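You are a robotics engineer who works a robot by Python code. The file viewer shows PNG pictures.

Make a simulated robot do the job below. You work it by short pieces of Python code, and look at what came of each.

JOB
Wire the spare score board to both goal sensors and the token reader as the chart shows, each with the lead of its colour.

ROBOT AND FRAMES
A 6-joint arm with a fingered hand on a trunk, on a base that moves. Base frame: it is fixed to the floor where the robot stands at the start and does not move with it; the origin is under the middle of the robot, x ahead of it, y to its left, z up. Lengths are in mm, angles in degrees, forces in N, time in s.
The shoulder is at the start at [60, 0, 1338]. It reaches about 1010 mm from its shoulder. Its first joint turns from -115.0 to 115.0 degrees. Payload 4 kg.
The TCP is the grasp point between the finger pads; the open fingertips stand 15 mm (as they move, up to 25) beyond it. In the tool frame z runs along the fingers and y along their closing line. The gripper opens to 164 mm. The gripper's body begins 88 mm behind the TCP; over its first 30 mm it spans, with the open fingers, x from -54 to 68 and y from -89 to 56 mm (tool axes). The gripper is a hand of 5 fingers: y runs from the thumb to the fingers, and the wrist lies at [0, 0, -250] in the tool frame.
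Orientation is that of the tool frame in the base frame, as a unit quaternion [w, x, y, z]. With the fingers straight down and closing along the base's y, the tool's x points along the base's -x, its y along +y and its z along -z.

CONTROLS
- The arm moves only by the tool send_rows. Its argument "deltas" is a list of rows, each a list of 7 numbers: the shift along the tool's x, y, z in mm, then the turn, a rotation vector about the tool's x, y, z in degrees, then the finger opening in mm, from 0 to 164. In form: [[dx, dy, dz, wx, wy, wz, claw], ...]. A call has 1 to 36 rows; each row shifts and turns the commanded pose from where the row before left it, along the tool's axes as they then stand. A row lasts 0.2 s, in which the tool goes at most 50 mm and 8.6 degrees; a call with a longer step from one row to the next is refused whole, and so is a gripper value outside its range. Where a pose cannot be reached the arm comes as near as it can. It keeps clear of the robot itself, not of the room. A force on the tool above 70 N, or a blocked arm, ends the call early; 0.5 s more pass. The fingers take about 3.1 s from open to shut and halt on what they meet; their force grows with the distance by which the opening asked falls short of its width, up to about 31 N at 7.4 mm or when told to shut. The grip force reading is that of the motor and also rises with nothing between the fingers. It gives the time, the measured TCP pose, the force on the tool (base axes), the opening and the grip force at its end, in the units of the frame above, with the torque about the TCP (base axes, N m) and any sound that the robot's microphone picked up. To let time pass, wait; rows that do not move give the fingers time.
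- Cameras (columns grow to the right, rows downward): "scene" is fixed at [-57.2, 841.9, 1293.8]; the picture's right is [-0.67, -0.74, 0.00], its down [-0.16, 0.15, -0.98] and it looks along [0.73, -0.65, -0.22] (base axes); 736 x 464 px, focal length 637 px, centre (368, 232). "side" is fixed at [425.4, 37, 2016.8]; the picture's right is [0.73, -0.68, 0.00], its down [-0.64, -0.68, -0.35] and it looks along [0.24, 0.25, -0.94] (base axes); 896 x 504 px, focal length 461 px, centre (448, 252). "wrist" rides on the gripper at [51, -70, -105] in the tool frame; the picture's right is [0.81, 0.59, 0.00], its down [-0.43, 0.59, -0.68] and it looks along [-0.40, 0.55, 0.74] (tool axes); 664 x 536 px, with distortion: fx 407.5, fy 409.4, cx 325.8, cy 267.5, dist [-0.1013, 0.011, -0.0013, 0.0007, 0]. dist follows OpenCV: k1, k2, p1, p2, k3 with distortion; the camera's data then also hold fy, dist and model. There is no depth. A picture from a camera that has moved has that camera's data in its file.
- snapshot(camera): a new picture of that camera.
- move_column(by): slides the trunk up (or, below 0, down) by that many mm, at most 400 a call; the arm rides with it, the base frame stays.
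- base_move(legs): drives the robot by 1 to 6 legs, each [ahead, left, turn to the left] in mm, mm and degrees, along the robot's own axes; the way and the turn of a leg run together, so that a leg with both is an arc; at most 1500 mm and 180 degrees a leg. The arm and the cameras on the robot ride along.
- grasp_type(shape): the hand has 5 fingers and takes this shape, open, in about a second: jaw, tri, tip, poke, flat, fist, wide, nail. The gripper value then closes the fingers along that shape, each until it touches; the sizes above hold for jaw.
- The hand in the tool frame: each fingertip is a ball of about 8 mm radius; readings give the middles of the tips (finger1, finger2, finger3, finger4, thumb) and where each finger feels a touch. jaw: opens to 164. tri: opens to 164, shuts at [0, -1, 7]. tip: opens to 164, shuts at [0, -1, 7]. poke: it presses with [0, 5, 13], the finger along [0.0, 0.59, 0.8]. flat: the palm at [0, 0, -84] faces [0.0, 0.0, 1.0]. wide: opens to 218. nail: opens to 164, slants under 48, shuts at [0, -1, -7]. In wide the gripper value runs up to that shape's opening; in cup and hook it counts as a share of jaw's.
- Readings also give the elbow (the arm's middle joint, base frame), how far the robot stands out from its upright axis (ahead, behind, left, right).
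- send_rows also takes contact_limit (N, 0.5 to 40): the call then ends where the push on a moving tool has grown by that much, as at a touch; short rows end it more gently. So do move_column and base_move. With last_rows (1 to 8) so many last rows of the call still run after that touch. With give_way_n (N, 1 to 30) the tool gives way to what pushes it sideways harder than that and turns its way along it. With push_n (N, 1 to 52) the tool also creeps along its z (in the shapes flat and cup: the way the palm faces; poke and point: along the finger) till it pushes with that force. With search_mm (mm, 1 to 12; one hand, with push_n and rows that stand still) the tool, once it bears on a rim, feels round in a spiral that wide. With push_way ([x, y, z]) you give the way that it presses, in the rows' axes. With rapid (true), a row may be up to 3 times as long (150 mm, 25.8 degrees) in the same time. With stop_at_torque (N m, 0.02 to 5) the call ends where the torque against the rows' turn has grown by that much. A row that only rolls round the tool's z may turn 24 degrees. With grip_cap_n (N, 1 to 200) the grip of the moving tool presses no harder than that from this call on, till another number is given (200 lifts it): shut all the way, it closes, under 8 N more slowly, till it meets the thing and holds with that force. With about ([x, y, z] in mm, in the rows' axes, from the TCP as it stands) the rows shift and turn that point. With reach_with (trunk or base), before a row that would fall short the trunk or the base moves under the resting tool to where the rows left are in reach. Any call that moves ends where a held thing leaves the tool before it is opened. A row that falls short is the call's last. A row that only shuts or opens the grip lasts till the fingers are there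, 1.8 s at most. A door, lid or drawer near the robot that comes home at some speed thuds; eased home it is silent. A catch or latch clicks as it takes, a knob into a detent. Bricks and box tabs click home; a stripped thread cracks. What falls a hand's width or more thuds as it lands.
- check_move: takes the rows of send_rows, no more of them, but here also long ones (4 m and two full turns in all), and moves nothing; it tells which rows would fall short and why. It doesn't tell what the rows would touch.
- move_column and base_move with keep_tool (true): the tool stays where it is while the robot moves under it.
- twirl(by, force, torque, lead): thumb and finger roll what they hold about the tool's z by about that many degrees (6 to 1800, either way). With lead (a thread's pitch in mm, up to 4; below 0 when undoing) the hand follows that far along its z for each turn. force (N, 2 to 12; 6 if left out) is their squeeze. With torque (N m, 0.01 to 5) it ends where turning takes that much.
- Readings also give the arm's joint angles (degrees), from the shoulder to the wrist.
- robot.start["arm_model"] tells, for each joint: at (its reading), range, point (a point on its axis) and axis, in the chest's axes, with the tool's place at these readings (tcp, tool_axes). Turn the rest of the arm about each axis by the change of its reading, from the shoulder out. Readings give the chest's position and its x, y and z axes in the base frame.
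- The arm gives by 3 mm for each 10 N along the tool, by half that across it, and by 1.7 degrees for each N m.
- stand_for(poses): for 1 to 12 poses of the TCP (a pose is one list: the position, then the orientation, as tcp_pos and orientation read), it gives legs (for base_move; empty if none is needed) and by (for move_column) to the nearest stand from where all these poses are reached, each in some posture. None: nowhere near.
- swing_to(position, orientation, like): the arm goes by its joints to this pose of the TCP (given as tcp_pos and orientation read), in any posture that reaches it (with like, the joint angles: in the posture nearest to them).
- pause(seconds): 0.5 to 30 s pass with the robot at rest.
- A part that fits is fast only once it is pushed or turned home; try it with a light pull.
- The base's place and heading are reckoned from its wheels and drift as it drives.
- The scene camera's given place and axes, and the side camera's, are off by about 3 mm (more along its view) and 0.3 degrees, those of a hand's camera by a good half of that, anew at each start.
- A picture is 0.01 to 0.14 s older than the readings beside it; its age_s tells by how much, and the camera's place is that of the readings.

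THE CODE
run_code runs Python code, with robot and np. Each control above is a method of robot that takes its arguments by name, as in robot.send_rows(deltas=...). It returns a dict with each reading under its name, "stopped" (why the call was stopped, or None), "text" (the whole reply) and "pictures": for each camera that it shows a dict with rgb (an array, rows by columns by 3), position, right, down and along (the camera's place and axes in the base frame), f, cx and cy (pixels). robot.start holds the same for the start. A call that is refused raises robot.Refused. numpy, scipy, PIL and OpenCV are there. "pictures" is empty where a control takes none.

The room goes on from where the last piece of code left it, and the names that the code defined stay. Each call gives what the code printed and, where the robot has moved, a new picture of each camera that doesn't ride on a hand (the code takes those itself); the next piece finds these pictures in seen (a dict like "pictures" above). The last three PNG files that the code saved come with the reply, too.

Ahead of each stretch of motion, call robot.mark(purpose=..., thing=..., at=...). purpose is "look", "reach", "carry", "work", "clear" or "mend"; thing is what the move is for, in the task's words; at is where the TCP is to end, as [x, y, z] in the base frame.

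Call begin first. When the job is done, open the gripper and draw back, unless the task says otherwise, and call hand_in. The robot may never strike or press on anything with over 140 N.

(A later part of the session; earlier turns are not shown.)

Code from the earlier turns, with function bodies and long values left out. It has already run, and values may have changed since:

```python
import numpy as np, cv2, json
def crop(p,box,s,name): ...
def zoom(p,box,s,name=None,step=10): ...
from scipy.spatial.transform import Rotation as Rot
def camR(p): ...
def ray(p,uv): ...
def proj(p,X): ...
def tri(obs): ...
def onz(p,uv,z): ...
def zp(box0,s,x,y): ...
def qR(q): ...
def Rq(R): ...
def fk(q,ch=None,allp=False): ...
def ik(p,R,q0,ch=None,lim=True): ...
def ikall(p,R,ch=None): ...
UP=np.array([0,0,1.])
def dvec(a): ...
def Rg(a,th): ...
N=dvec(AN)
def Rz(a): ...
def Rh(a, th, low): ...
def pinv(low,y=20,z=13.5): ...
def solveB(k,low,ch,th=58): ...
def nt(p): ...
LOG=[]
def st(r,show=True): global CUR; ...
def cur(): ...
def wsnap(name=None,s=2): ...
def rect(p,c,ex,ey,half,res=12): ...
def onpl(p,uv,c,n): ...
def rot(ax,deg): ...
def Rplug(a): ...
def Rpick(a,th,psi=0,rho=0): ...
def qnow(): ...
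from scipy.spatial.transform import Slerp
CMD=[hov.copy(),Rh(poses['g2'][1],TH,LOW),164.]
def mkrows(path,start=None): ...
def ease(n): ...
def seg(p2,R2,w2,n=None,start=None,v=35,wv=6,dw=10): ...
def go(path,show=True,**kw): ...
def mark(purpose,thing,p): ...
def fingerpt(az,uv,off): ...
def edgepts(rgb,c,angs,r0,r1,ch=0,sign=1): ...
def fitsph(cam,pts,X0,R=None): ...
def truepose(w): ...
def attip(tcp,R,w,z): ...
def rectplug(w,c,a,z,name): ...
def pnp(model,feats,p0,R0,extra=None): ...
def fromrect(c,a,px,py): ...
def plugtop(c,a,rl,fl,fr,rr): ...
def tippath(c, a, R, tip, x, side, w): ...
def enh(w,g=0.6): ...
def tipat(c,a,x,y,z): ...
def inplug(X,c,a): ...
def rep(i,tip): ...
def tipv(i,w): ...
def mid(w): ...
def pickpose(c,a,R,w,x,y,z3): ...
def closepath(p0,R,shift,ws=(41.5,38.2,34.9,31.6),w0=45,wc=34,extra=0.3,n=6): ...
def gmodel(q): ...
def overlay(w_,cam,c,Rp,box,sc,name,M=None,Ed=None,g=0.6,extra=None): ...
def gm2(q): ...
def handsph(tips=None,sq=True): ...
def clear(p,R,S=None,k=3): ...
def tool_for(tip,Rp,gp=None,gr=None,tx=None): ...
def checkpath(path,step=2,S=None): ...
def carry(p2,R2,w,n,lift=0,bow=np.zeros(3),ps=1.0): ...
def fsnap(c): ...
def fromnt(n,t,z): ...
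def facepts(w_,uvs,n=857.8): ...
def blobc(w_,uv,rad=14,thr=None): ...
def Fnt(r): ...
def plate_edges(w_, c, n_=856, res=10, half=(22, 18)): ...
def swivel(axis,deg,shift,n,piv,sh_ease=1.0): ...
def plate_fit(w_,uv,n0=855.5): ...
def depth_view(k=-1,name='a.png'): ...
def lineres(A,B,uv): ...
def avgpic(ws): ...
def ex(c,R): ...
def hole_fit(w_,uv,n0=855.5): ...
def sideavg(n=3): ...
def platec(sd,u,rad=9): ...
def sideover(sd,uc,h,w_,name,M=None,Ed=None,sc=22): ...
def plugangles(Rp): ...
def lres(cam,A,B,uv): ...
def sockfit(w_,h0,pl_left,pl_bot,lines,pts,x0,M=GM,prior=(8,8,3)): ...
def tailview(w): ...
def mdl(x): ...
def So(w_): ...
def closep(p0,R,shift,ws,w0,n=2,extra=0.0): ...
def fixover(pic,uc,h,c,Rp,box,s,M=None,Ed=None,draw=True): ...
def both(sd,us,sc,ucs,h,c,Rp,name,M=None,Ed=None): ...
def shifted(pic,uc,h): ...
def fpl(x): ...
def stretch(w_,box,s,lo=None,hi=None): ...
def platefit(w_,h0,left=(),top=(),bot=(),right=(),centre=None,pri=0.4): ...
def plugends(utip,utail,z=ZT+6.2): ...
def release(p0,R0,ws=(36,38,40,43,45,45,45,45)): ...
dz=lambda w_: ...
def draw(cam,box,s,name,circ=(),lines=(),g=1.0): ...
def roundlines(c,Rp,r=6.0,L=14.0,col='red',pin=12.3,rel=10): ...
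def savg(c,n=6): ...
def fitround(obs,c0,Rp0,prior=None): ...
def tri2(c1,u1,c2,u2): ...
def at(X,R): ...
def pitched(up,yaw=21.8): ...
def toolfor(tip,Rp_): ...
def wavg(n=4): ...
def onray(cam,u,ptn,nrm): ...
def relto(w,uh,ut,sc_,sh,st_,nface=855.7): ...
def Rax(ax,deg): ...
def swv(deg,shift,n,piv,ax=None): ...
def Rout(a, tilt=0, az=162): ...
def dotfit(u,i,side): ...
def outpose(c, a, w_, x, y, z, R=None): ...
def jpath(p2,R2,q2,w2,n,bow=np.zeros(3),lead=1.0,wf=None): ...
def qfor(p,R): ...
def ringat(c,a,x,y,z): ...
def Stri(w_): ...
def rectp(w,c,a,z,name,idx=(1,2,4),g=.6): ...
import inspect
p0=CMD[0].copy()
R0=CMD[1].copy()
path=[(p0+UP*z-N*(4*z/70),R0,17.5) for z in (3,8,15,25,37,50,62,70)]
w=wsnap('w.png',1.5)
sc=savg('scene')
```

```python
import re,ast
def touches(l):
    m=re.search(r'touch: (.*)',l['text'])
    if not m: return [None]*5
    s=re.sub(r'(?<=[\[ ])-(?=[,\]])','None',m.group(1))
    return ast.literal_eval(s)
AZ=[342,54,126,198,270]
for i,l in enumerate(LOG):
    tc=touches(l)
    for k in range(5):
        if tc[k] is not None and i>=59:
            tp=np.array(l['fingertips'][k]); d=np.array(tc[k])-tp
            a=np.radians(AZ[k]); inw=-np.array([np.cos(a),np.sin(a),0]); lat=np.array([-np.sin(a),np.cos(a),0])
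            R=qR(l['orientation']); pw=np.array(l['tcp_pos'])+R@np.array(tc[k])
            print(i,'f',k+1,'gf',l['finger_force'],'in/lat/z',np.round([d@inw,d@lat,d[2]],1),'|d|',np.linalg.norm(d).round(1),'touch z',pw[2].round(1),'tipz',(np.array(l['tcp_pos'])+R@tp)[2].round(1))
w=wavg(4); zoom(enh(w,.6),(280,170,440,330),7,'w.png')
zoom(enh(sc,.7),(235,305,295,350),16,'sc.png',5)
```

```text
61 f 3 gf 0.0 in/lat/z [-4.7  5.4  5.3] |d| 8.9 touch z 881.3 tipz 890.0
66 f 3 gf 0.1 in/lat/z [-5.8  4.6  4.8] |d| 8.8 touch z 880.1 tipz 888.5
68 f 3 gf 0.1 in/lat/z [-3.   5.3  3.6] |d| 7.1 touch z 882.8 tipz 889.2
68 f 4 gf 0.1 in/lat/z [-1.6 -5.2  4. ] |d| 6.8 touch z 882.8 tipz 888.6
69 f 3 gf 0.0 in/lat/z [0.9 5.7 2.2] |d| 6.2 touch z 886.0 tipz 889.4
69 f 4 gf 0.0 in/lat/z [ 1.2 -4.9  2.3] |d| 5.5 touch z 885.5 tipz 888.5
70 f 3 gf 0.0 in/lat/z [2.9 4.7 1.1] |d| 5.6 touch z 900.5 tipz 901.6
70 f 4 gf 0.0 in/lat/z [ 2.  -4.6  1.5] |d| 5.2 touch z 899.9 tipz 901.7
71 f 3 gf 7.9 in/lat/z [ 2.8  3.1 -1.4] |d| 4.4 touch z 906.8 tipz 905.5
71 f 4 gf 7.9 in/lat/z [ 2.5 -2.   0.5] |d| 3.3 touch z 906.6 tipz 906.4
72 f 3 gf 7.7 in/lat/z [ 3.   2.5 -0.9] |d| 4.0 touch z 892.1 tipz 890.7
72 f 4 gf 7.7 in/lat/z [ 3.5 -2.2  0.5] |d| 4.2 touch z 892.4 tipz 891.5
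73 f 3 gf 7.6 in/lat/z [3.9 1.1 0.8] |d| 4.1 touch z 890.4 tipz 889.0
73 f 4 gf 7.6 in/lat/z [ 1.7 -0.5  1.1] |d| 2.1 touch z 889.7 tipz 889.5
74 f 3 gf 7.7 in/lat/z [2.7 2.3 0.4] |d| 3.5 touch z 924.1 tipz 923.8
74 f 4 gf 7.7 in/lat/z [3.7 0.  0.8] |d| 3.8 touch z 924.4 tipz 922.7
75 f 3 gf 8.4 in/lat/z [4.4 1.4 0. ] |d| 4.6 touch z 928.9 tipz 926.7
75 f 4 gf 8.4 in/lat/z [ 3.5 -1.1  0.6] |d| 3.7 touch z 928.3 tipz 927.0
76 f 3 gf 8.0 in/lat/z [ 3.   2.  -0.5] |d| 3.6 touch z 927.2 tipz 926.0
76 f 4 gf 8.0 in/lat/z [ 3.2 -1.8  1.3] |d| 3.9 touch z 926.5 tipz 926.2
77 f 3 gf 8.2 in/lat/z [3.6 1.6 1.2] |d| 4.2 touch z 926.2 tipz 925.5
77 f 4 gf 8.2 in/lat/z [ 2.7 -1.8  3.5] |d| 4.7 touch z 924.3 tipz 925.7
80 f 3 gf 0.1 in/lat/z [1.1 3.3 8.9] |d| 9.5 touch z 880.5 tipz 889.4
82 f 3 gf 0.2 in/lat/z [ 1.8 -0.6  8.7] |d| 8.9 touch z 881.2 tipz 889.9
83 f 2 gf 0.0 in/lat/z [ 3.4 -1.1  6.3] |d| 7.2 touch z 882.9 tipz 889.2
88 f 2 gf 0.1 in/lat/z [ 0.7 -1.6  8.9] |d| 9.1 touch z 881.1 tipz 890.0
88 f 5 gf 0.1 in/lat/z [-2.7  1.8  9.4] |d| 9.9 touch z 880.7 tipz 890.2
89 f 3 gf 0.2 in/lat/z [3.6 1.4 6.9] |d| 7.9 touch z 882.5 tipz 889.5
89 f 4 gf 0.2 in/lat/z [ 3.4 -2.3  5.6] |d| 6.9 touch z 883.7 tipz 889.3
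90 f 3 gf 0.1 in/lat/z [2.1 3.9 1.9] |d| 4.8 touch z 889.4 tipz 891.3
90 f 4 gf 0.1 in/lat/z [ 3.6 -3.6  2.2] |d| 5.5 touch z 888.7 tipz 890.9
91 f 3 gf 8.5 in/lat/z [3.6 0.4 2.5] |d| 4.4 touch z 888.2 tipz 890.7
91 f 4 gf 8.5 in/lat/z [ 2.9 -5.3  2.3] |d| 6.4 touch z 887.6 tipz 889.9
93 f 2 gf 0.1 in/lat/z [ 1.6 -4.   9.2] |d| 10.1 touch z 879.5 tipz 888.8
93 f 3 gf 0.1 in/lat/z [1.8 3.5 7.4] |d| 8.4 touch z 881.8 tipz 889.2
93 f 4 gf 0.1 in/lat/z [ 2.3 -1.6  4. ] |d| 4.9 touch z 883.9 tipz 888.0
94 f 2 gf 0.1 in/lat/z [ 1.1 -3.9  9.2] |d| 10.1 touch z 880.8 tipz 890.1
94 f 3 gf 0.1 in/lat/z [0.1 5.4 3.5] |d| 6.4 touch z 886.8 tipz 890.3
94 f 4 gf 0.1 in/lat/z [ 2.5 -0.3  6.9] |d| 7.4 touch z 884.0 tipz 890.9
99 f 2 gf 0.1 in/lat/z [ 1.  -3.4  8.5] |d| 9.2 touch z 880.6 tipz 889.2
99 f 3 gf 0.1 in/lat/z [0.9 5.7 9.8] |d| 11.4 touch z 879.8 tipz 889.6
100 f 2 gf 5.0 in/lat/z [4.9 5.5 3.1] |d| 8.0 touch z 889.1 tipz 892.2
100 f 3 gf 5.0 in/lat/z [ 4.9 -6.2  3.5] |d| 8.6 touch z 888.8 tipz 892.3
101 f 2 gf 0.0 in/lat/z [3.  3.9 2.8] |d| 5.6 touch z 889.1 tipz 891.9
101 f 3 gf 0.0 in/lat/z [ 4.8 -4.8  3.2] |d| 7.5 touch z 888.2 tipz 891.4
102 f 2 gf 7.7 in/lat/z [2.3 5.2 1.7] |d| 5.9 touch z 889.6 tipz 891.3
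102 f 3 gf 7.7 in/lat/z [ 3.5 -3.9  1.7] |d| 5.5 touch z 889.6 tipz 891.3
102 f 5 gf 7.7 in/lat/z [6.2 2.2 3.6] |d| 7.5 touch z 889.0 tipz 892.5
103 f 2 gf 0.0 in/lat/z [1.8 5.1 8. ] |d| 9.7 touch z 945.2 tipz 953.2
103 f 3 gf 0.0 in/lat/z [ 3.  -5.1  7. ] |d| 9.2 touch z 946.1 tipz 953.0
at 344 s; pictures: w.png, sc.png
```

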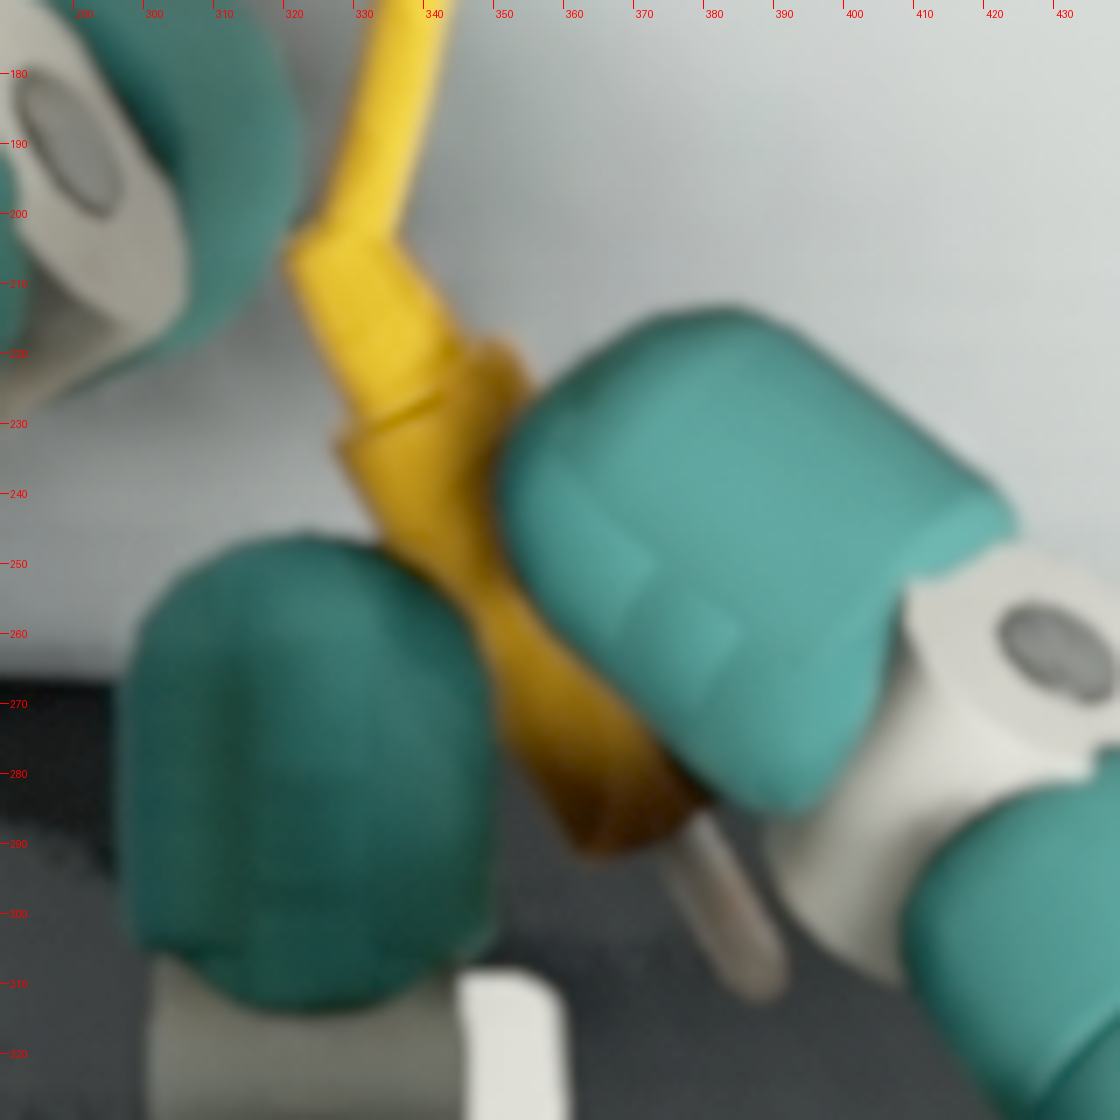

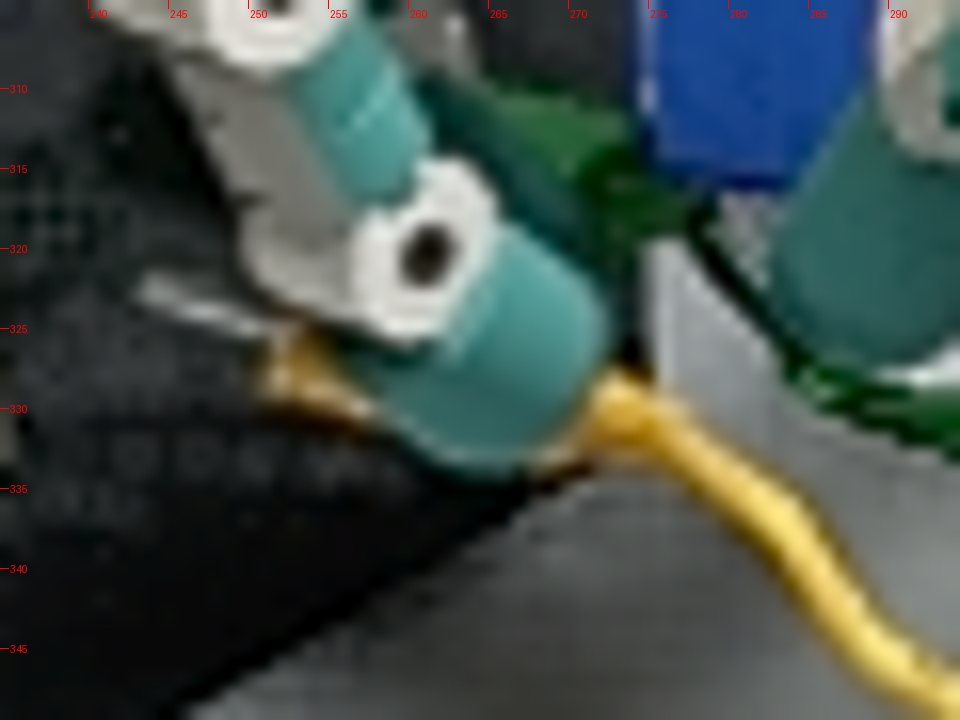

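```python
pt_,Rt_=truepose(w); CMD[0]=(pt_+cur()[0])/2; CMD[1]=Rout(60,0,90); print(nt(pt_),nt(cur()[0]))
tgt=fromnt(738,112,905.5); R1=Rout(42,0,90)
p0=CMD[0].copy(); n=14; sl=Slerp([0,1],Rot.from_matrix([CMD[1],R1])); path=[]
for s in ease(n):
    s=min(s,1); p=p0+(tgt-p0)*min(1,s*1.0); p[2]=p0[2]+(tgt[2]-p0[2])*s**2
    path.append((p,sl(s).as_matrix(),17.5))
checkpath(path,3,Stri(17.5))
mark('mend','yellow lead plug',tgt-UP*4)
r=go(path)
r=go([(tgt-UP*k,R1,17.5) for k in (1.5,3,4)],contact_limit=2.5)
w=wsnap('w.png',1.5)
```

```text
[772.06  58.64 960.66] [771.99  56.77 960.5 ]
max step 10.2 2.0
0 [771.  59. 961.] [-32.  61.  74.  -0.  44. -27.] 0.0 [(23.0, 'mj2', 'score'), (30.0, 'base2', 'score')]
3 [765.  68. 959.] [-33.  61.  75.  -0.  44. -24.] 0.0 [(28.5, 'mj2', 'score'), (35.5, 'base2', 'score')]
6 [755.  85. 947.] [-35.  62.  76.  -0.  42. -16.] 0.0 [(39.3, 'mj2', 'score'), (46.3, 'base2', 'score')]
9 [745. 102. 925.] [-36.  63.  77.  -0.  40.  -9.] 0.0 [(30.7, 'tip1', 'table'), (30.7, 'tip2', 'table')]
12 [739. 110. 909.] [-37.  65.  76.  -0.  39.  -5.] 0.0 [(14.8, 'tip1', 'table'), (14.8, 'tip2', 'table')]
13 [738. 112. 906.] [-37.  65.  76.  -0.  38.  -5.] 0.0 [(11.5, 'tip1', 'table'), (11.5, 'tip2', 'table')]
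every row is in reach
fingertips at the last pose, as now bent (base frame): [[541.0, 437.0, 916.0], [646.0, 396.0, 899.0], [660.0, 379.0, 900.0], [692.0, 270.0, 915.0], [630.0, 367.0, 900.0]]
t 346.9 tcp [643.1, 378.7, 906.3] nt [737.75 112.79 906.3 ] F [-0.5, -0.2, -1.1] M [0.0, -0.02, 0.0] w 18.3 gf 0.0 stop None
  q [-37.1, 65.0, 0.0, 76.9, 0.6, 37.5, -5.4] chest [93.1, 3.2, 1336.7]
  err [-0.53  0.64  0.8 ] [ 0.48 -0.34  0.2 ] tips [[112.8, -35.8, -10.3], [10.1, 15.6, 8.0], [-8.8, 10.9, 4.6], [-112.7, -36.3, -9.7], [0.3, -16.9, 5.4]]
  >> touch: [-, [6.2, 15.9, 15.8], [-5.0, 11.4, 13.8], -, -]
  >> joints allow a turn about the tool's z of: [170.0, -160.0]
t 349.1 tcp [642.4, 378.6, 901.9] nt [737.06 112.96 901.9 ] F [0.6, 0.1, 1.7] M [-0.02, -0.01, 0.0] w 18.0 gf 0.1 stop stopped in row 3: the force on the tool changed by as much as was asked; the commanded pose now lies on the row's line, as far along as the tool got
  q [-37.2, 65.4, 0.0, 76.7, 0.6, 37.3, -5.4] chest [92.9, 3.0, 1336.7]
  err [-1.23  0.54  0.4 ] [ 0.63 -0.28  0.2 ] tips [[112.8, -35.8, -10.3], [8.9, 10.3, 5.2], [-10.5, 16.4, 7.3], [-112.7, -36.3, -9.7], [0.3, -16.9, 5.4]]
  >> touch: [-, [5.0, 11.6, 13.8], [-4.8, 17.4, 15.9], -, -]
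  >> joints allow a turn about the tool's z of: [170.0, -160.0]
  >> stopped in row 3: the force on the tool changed by as much as was asked; the commanded pose now lies on the row's line, as far along as the tool got
wrist pic 104
at 349 s; pictures: scene, side, w.png
```

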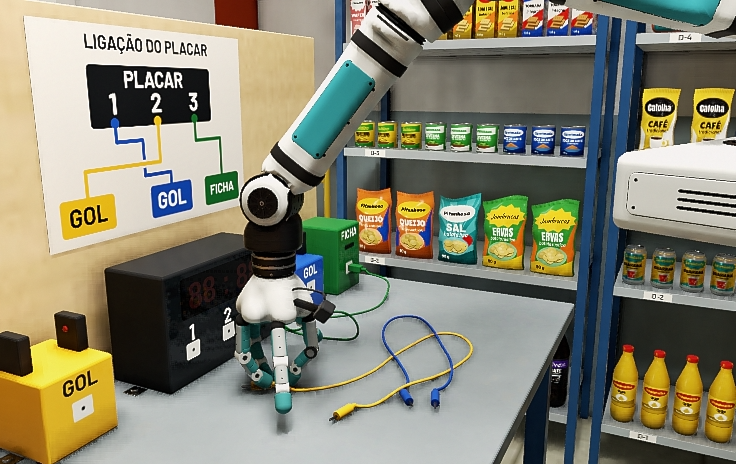

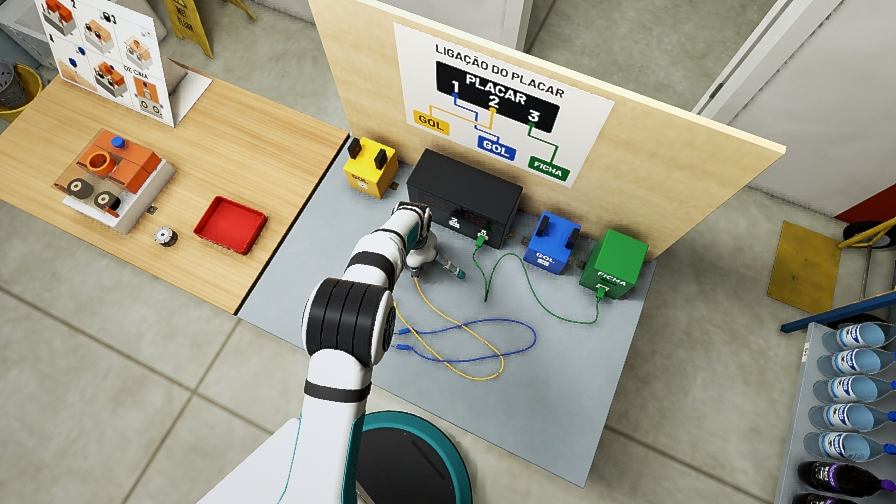

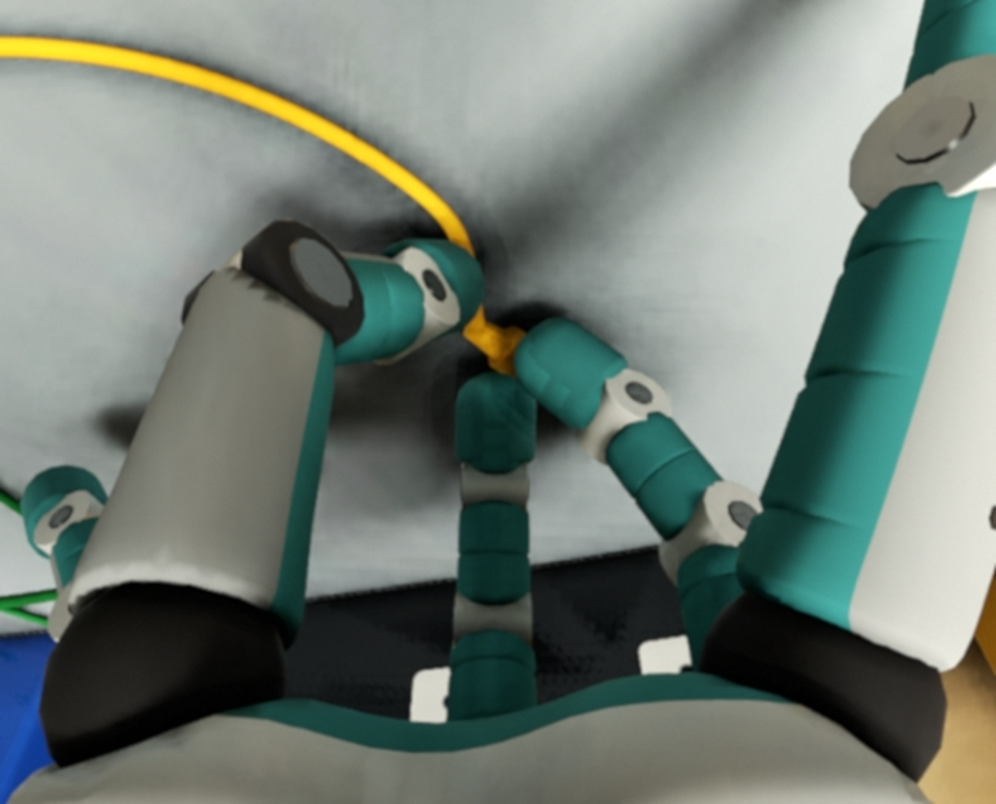

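```python
R1=Rout(42,0,90); p0=CMD[0].copy()
mark('clear','yellow lead plug',p0+UP*55)
path=[(p0+UP*0.5,R1,27),(p0+UP*2,R1,36),(p0+UP*12,R1,45),(p0+UP*28,R1,55),(p0+UP*45,R1,65),(p0+UP*55,R1,75)]
r=go(path)
r=st(robot.grasp_type(shape='jaw')); CMD[2]=164.
w=wsnap('w.png',1.5)
```

```text
t 351.1 tcp [643.4, 377.7, 957.6] nt [737.65 111.75 957.6 ] F [-1.0, 0.1, -0.4] M [-0.03, -0.02, -0.02] w 63.9 gf 0.0 stop None
  q [-37.4, 59.0, 0.0, 79.4, -0.2, 41.8, -4.3] chest [93.0, 3.1, 1336.7]
  err [ 1.  -0.9  0.7] [-0.42  0.19 -0.16] tips [[112.8, -35.8, -10.3], [23.2, 32.0, 6.2], [-22.8, 31.7, 5.7], [-112.7, -36.3, -9.7], [0.2, -40.0, 6.9]]
  >> joints allow a turn about the tool's z of: [170.0, -160.0]
t 352.1 tcp [643.4, 377.7, 957.2] nt [737.65 111.75 957.2 ] F [-0.3, -0.2, -0.3] M [0.03, 0.01, -0.02] w 158.1 gf 0.1 stop None
  q [-37.4, 59.0, 0.0, 79.4, -0.2, 41.8, -4.3] chest [93.0, 3.2, 1336.7]
wrist pic 105
at 352 s; pictures: scene, side, w.png
```

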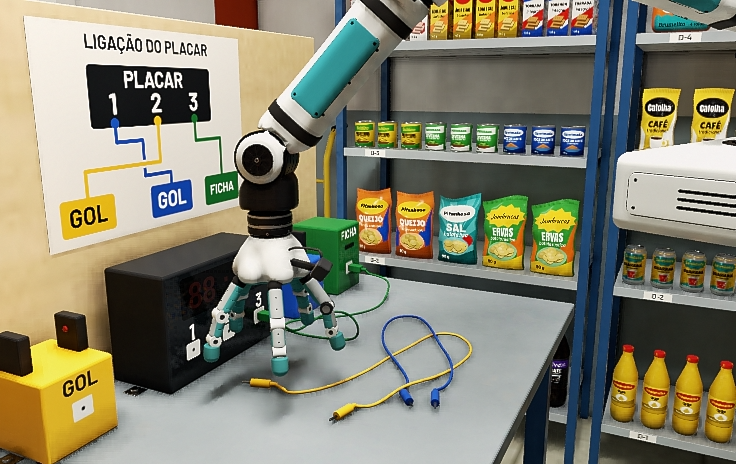

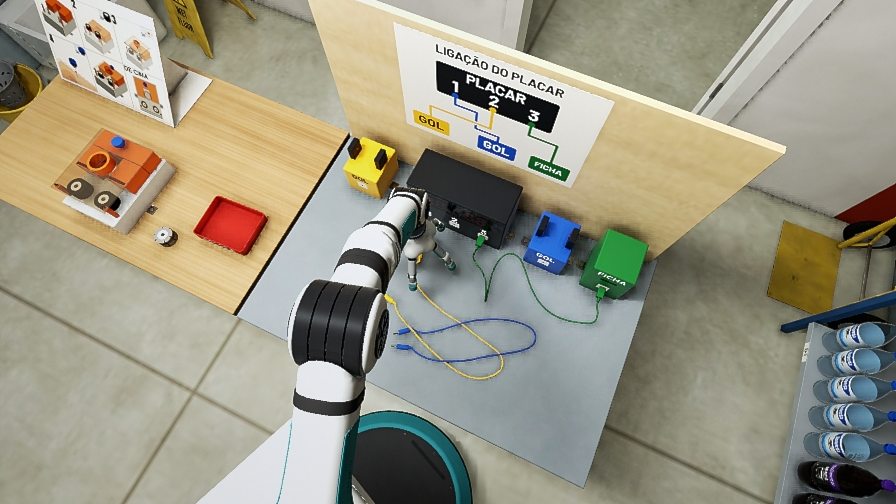

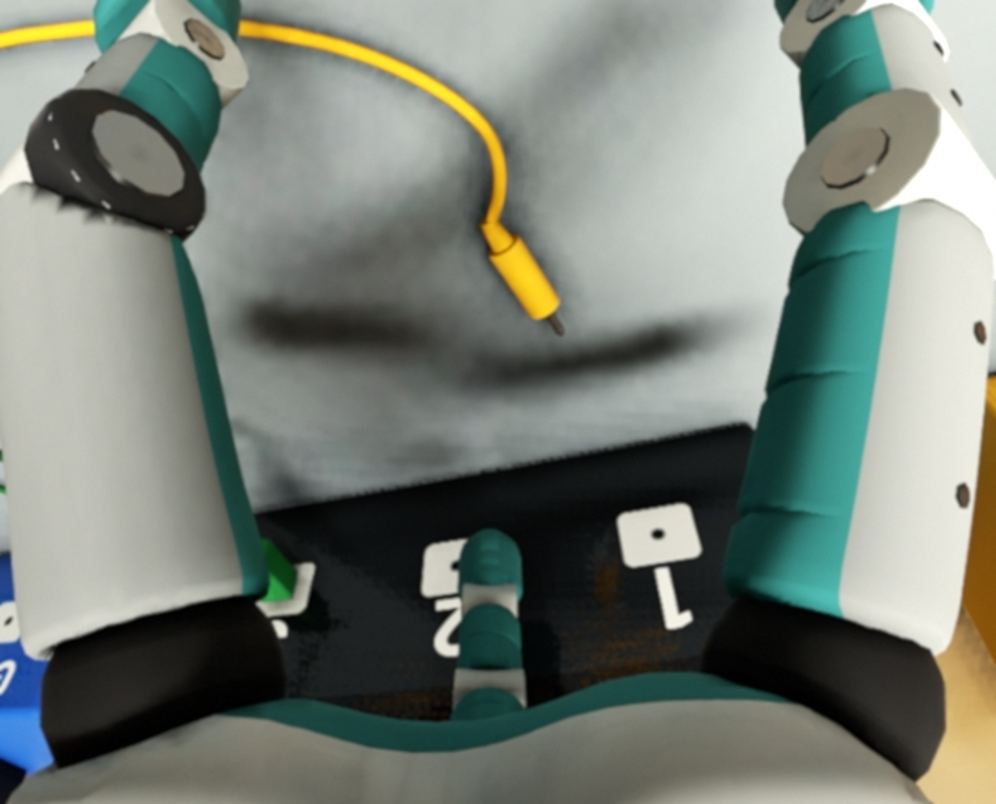

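```python
w=wavg(4)
ZH=880.5
tip=onz(w,(374.5,222.5),ZH+6); tail=onz(w,(324.5,150),ZH+6)
a=np.degrees(np.arctan2(*(tip-tail)[[1,0]])); print(tip,tail,np.linalg.norm(tip-tail),a)
y1a=a; y1c=(tip+tail)/2-dvec(a)*1.25
rectp(w,y1c,y1a,ZH+6,'r.png',idx=())
print(y1c,nt(y1c))
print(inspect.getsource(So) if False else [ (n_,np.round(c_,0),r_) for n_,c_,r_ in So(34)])
```

```text
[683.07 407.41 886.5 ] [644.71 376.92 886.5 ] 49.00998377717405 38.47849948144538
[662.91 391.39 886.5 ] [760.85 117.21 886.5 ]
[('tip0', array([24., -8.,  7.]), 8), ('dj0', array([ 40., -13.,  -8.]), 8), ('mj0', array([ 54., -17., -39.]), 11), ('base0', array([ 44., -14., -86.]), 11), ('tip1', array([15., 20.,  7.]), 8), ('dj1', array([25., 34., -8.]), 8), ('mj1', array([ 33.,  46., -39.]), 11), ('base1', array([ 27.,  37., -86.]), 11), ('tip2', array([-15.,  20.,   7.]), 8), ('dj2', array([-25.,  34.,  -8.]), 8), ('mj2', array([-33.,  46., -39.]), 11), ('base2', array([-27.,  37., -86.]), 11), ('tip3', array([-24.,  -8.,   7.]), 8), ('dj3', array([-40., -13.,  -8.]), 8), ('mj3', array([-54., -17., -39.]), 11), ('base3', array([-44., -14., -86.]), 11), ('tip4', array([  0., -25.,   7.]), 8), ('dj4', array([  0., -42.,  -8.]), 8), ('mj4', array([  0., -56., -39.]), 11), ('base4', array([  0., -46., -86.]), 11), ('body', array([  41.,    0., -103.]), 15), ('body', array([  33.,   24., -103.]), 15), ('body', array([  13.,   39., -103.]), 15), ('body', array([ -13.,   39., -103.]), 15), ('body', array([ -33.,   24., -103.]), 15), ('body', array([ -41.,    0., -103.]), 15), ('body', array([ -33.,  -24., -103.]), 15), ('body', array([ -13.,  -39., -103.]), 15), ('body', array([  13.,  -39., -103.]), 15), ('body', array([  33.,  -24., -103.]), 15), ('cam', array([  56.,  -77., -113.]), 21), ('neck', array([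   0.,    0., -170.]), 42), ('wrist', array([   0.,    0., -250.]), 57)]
at 352 s; pictures: r.png
```

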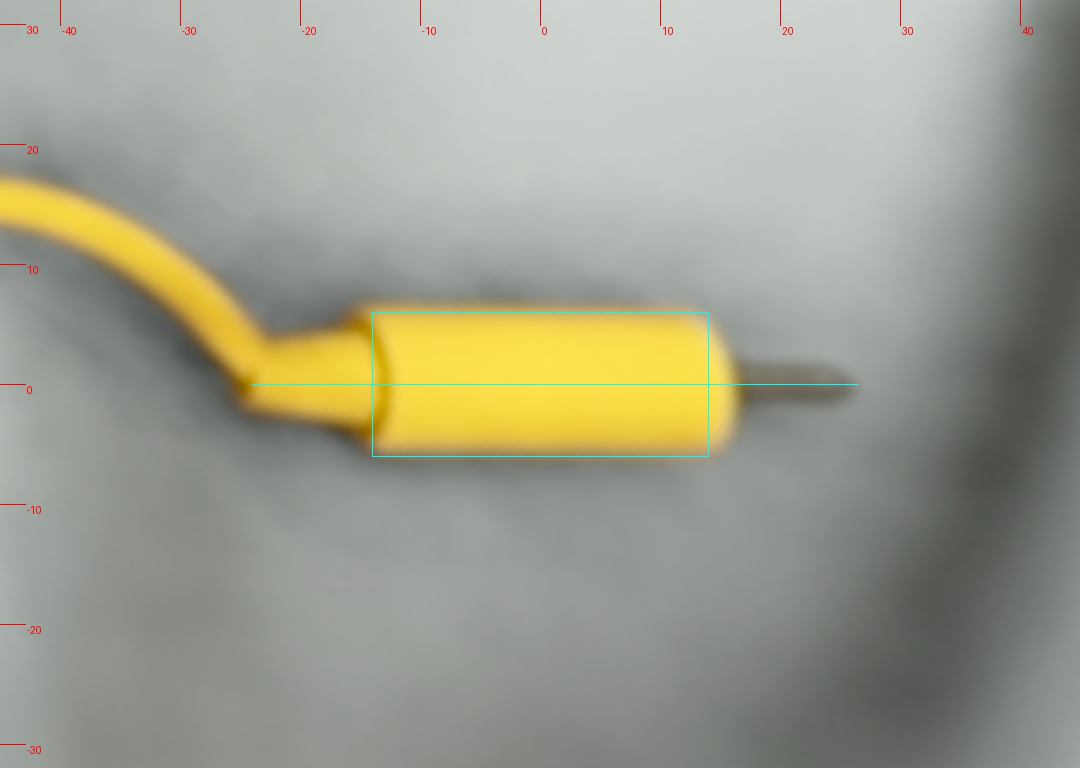

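```python
def fdir(k): a=np.radians(AZ[k]); return np.array([np.cos(a),np.sin(a),0])
def fcen(k,w_): return fdir(k)*(8.3+w_/2)+np.array([0,0,6.6])
def f1at(c,a,x,y,zlow,w_,th):
    R=Rout(a,th,342); X=np.array([c[0],c[1],ZH+zlow+8.9])+dvec(a)*x+dvec(a+90)*y
    return X-R@fcen(0,w_),R,w_
pt_,Rt_=truepose(w); CMD[0]=(pt_+cur()[0])/2
p2,R2,w2=f1at(y1c,y1a,25.8,0,14,32,4); print(nt(p2))
n=19; p0=CMD[0].copy(); sl=Slerp([0,1],Rot.from_matrix([CMD[1],R2])); path=[]
for k in range(1,n+1):
    u=k/n; s=0.55*u+0.45*(3*u*u-2*u**3)
    p=p0+(p2-p0)*s; p[2]=p0[2]+(p2[2]-p0[2])*(3*u*u-2*u**3)**1.5
    path.append((p,sl(min(s,1)).as_matrix(),max(32,164-11*k)))
checkpath(path,3,So(32))
print([clear(p,R,So(w_),1) for p,R,w_ in path[::2]])
```

```text
[761.91 117.53 908.29]
max step 4.7 7.2
0 [739. 112. 957.] [-37.  59.  80.   0.  41.  -1.] 0.0 [(55.3, 'mj2', 'score'), (62.8, 'tip2', 'table')]
3 [742. 113. 955.] [-37.  60.  79.   1.  41.  13.] 0.0 [(58.9, 'mj2', 'score'), (60.7, 'mj1', 'score')]
6 [746. 114. 949.] [-37.  60.  78.   2.  40.  32.] 0.0 [(48.2, 'mj1', 'score'), (53.9, 'tip3', 'table')]
9 [751. 115. 938.] [-37.  62.  77.   2.  39.  53.] 0.0 [(41.5, 'mj1', 'score'), (42.6, 'tip3', 'table')]
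12 [755. 116. 924.] [-37.  64.  76.   2.  37.  74.] 0.0 [(29.2, 'tip3', 'table'), (29.6, 'tip2', 'table')]
15 [759. 117. 913.] [-37.  65.  75.   1.  36.  93.] 0.0 [(17.8, 'tip3', 'table'), (18.0, 'tip2', 'table')]
18 [762. 118. 908.] [-37.  66.  74.   0.  36. 107.] 0.0 [(13.0, 'tip2', 'table'), (13.0, 'tip3', 'table')]
every row is in reach
fingertips at the last pose, as now bent (base frame): [[734.0, 449.0, 908.0], [737.0, 343.0, 904.0], [640.0, 307.0, 898.0], [574.0, 389.0, 897.0], [632.0, 476.0, 904.0]]
[[(15.4, 'dj2', 'score')], [(29.9, 'dj2', 'score')], [(38.9, 'dj1', 'score')], [(37.2, 'mj1', 'score')], [(35.9, 'mj1', 'score')], [(38.0, 'tip3', 'table')], [(29.2, 'tip3', 'table')], [(21.1, 'tip3', 'table')], [(15.2, 'tip3', 'table')], [(13.0, 'tip2', 'table')]]
at 352 s; pictures: scene, side
```

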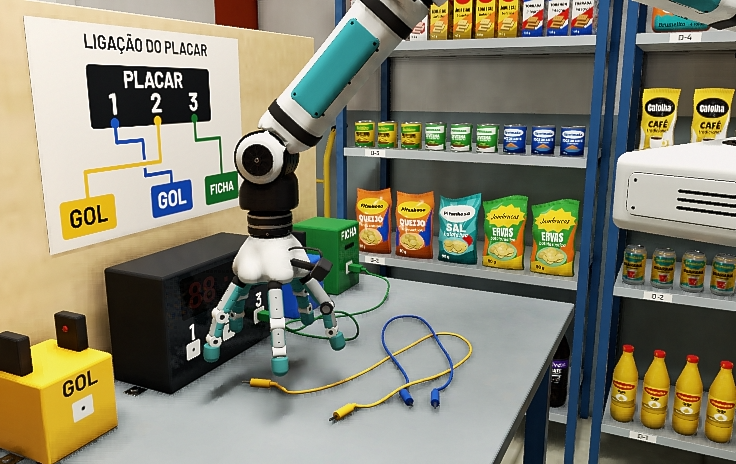

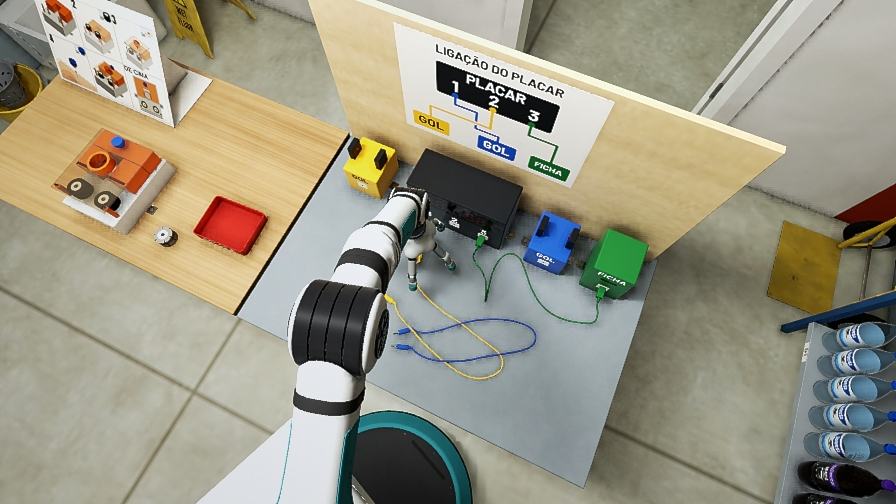

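```python
mark('reach','yellow lead plug',p2)
r=go(path)
w=wsnap('w.png',1.5); w=wavg(4)
rectp(w,y1c,y1a,ZH+6,'r.png',idx=(0,1,2,3,4))
sc=savg('scene'); zoom(enh(sc,.8),(225,345,305,400),12,'sc.png',5)
```

```text
t 356.3 tcp [662.7, 391.8, 909.7] nt [760.81 117.68 909.7 ] F [0.7, 0.1, 0.4] M [0.02, 0.04, 0.03] w 31.2 gf 0.0 stop None
  q [-37.2, 65.9, 0.0, 74.4, 0.0, 35.9, 107.1] chest [93.2, 3.3, 1336.7]
  err [-1.07 -0.27  1.41] [-0.33  0.26 -0.2 ] tips [[23.4, -7.4, 6.9], [14.3, 18.9, 6.3], [-14.3, 19.2, 6.5], [-22.7, -7.9, 5.3], [-0.4, -24.2, 6.8]]
  >> joints allow a turn about the tool's z of: [60.0, -280.0]
wrist pic 106
tip 1 [23.44  0.31 24.12]
tip 2 [  6.53 -21.8   23.7 ]
tip 3 [-20.64 -13.1   21.74]
tip 4 [-20.18  15.27  22.9 ]
tip 5 [ 6.16 23.73 23.06]
at 356 s; pictures: scene, side, w.png, r.png, sc.png
```

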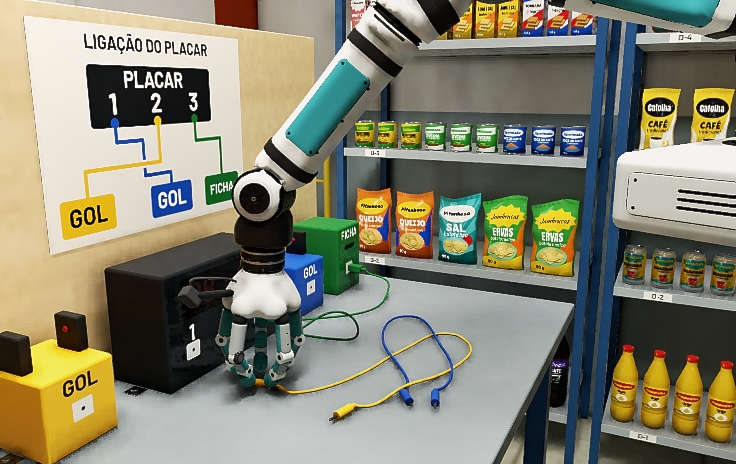

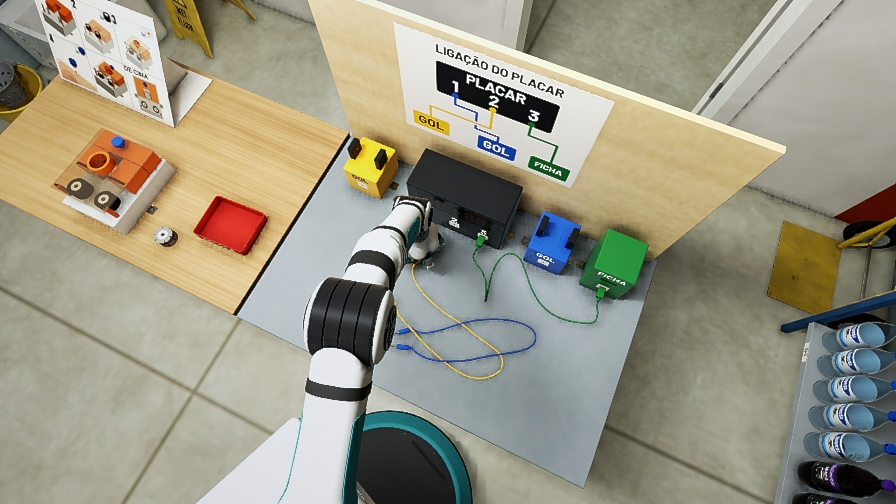

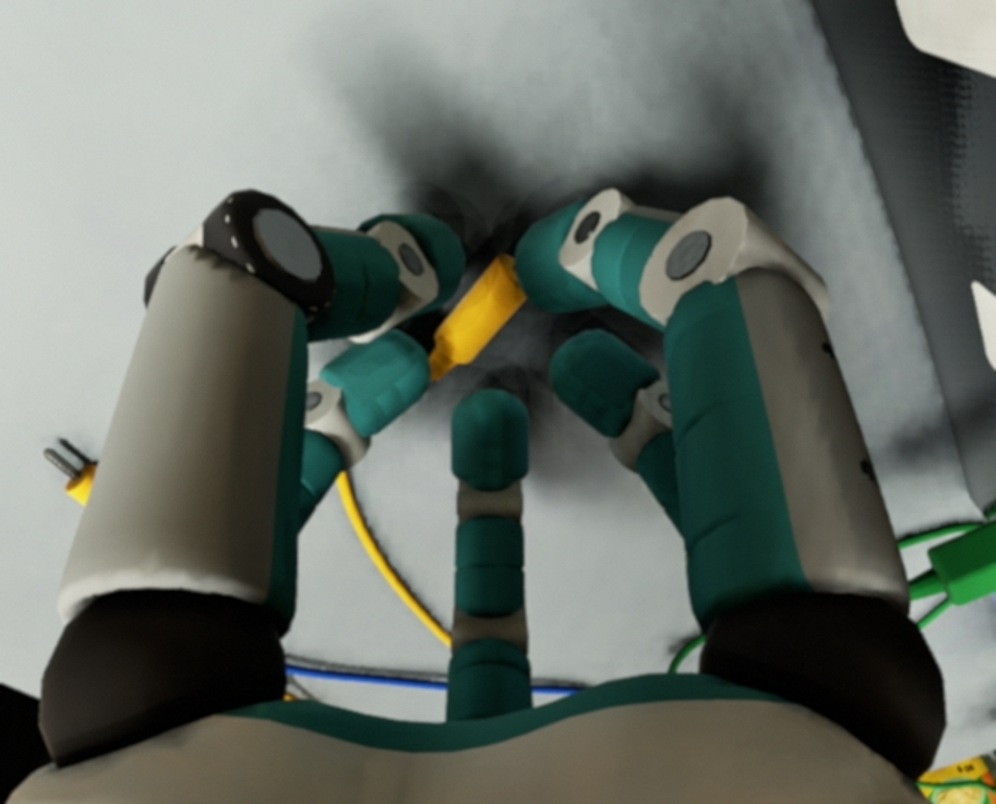

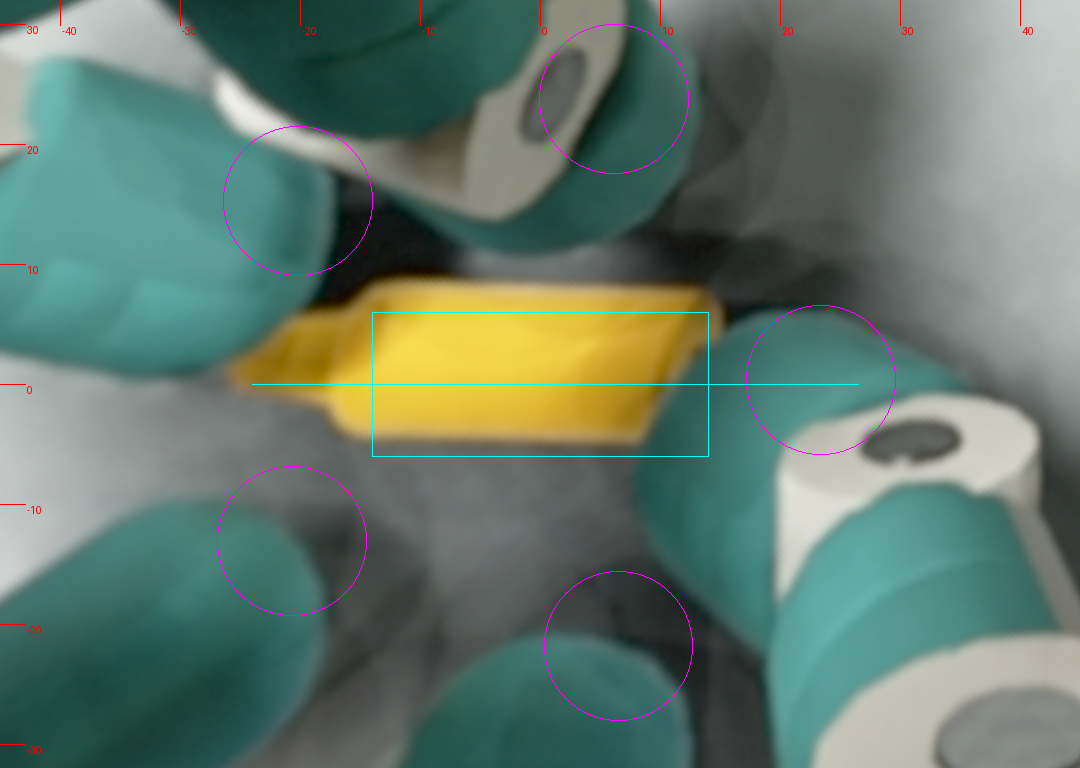

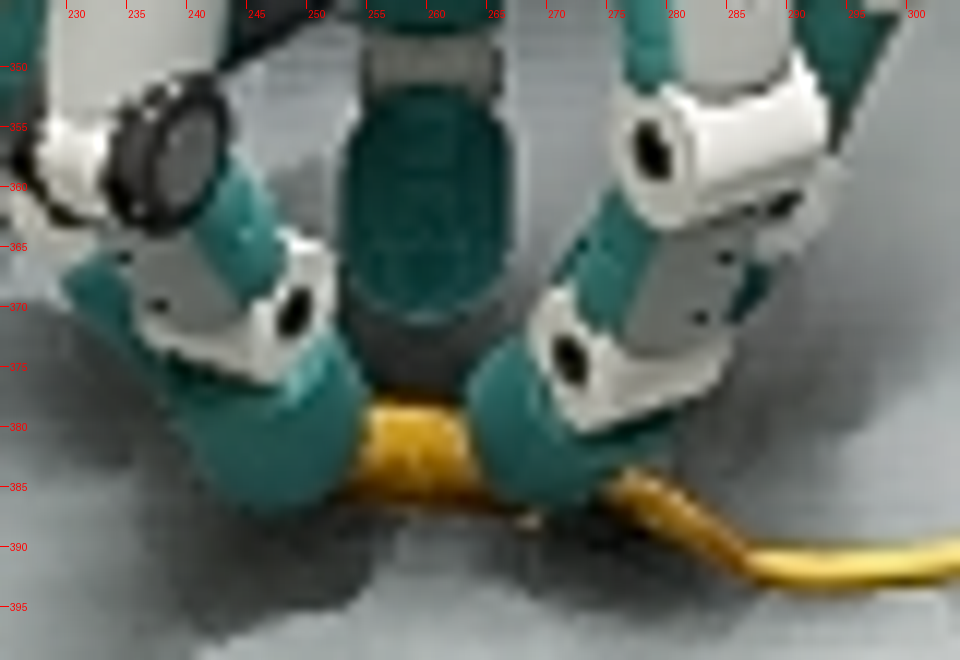

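```python
y1c=y1c+dvec(y1a)*(-1.0)+dvec(y1a+90)*2.0
pc=CMD[0].copy(); Rc0=CMD[1].copy(); dxy=dvec(y1a)*1.1+dvec(y1a+90)*1.3
zs=[1.5,3.5,5.5,7,8.3,9.4,10.4,11.2]
path=[(pc+dxy*min(1,(i+1)/2)-UP*z,Rc0,32) for i,z in enumerate(zs)]
mark('reach','yellow lead plug',path[-1][0])
r=go(path,contact_limit=1.8)
w=wsnap(); w=wavg(4)
rectp(w,y1c,y1a,ZH+6,'r.png',idx=(0,1,2,3,4))
sc=savg('scene'); zoom(enh(sc,.8),(225,345,305,400),12,'sc.png',5)
```

```text
t 358.7 tcp [663.0, 394.6, 897.0] nt [762.13 120.16 897.  ] F [-0.1, 1.1, 1.7] M [0.02, -0.02, -0.01] w 31.4 gf 0.1 stop stopped in row 8: the force on the tool changed by as much as was asked; the commanded pose now lies on the row's line, as far along as the tool got
  q [-37.3, 67.4, 0.0, 73.3, 0.0, 35.4, 107.1] chest [93.0, 3.2, 1336.7]
  err [-0.82  0.83 -0.09] [-0.3   0.04 -0.09] tips [[22.9, -6.9, 6.8], [14.3, 18.9, 6.3], [-14.3, 19.2, 6.5], [-22.7, -7.9, 5.3], [-0.4, -24.2, 6.8]]
  >> touch: [[22.1, -5.8, 15.6], -, -, -, -]
  >> joints allow a turn about the tool's z of: [60.0, -280.0]
  >> stopped in row 8: the force on the tool changed by as much as was asked; the commanded pose now lies on the row's line, as far along as the tool got
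wrist pic 107
tip 1 [24.48 -1.33 14.02]
tip 2 [  8.3  -23.19  13.55]
tip 3 [-18.91 -14.62  11.52]
tip 4 [-18.57  13.76  12.62]
tip 5 [ 7.73 22.34 12.82]
at 359 s; pictures: scene, side, r.png, sc.png
```

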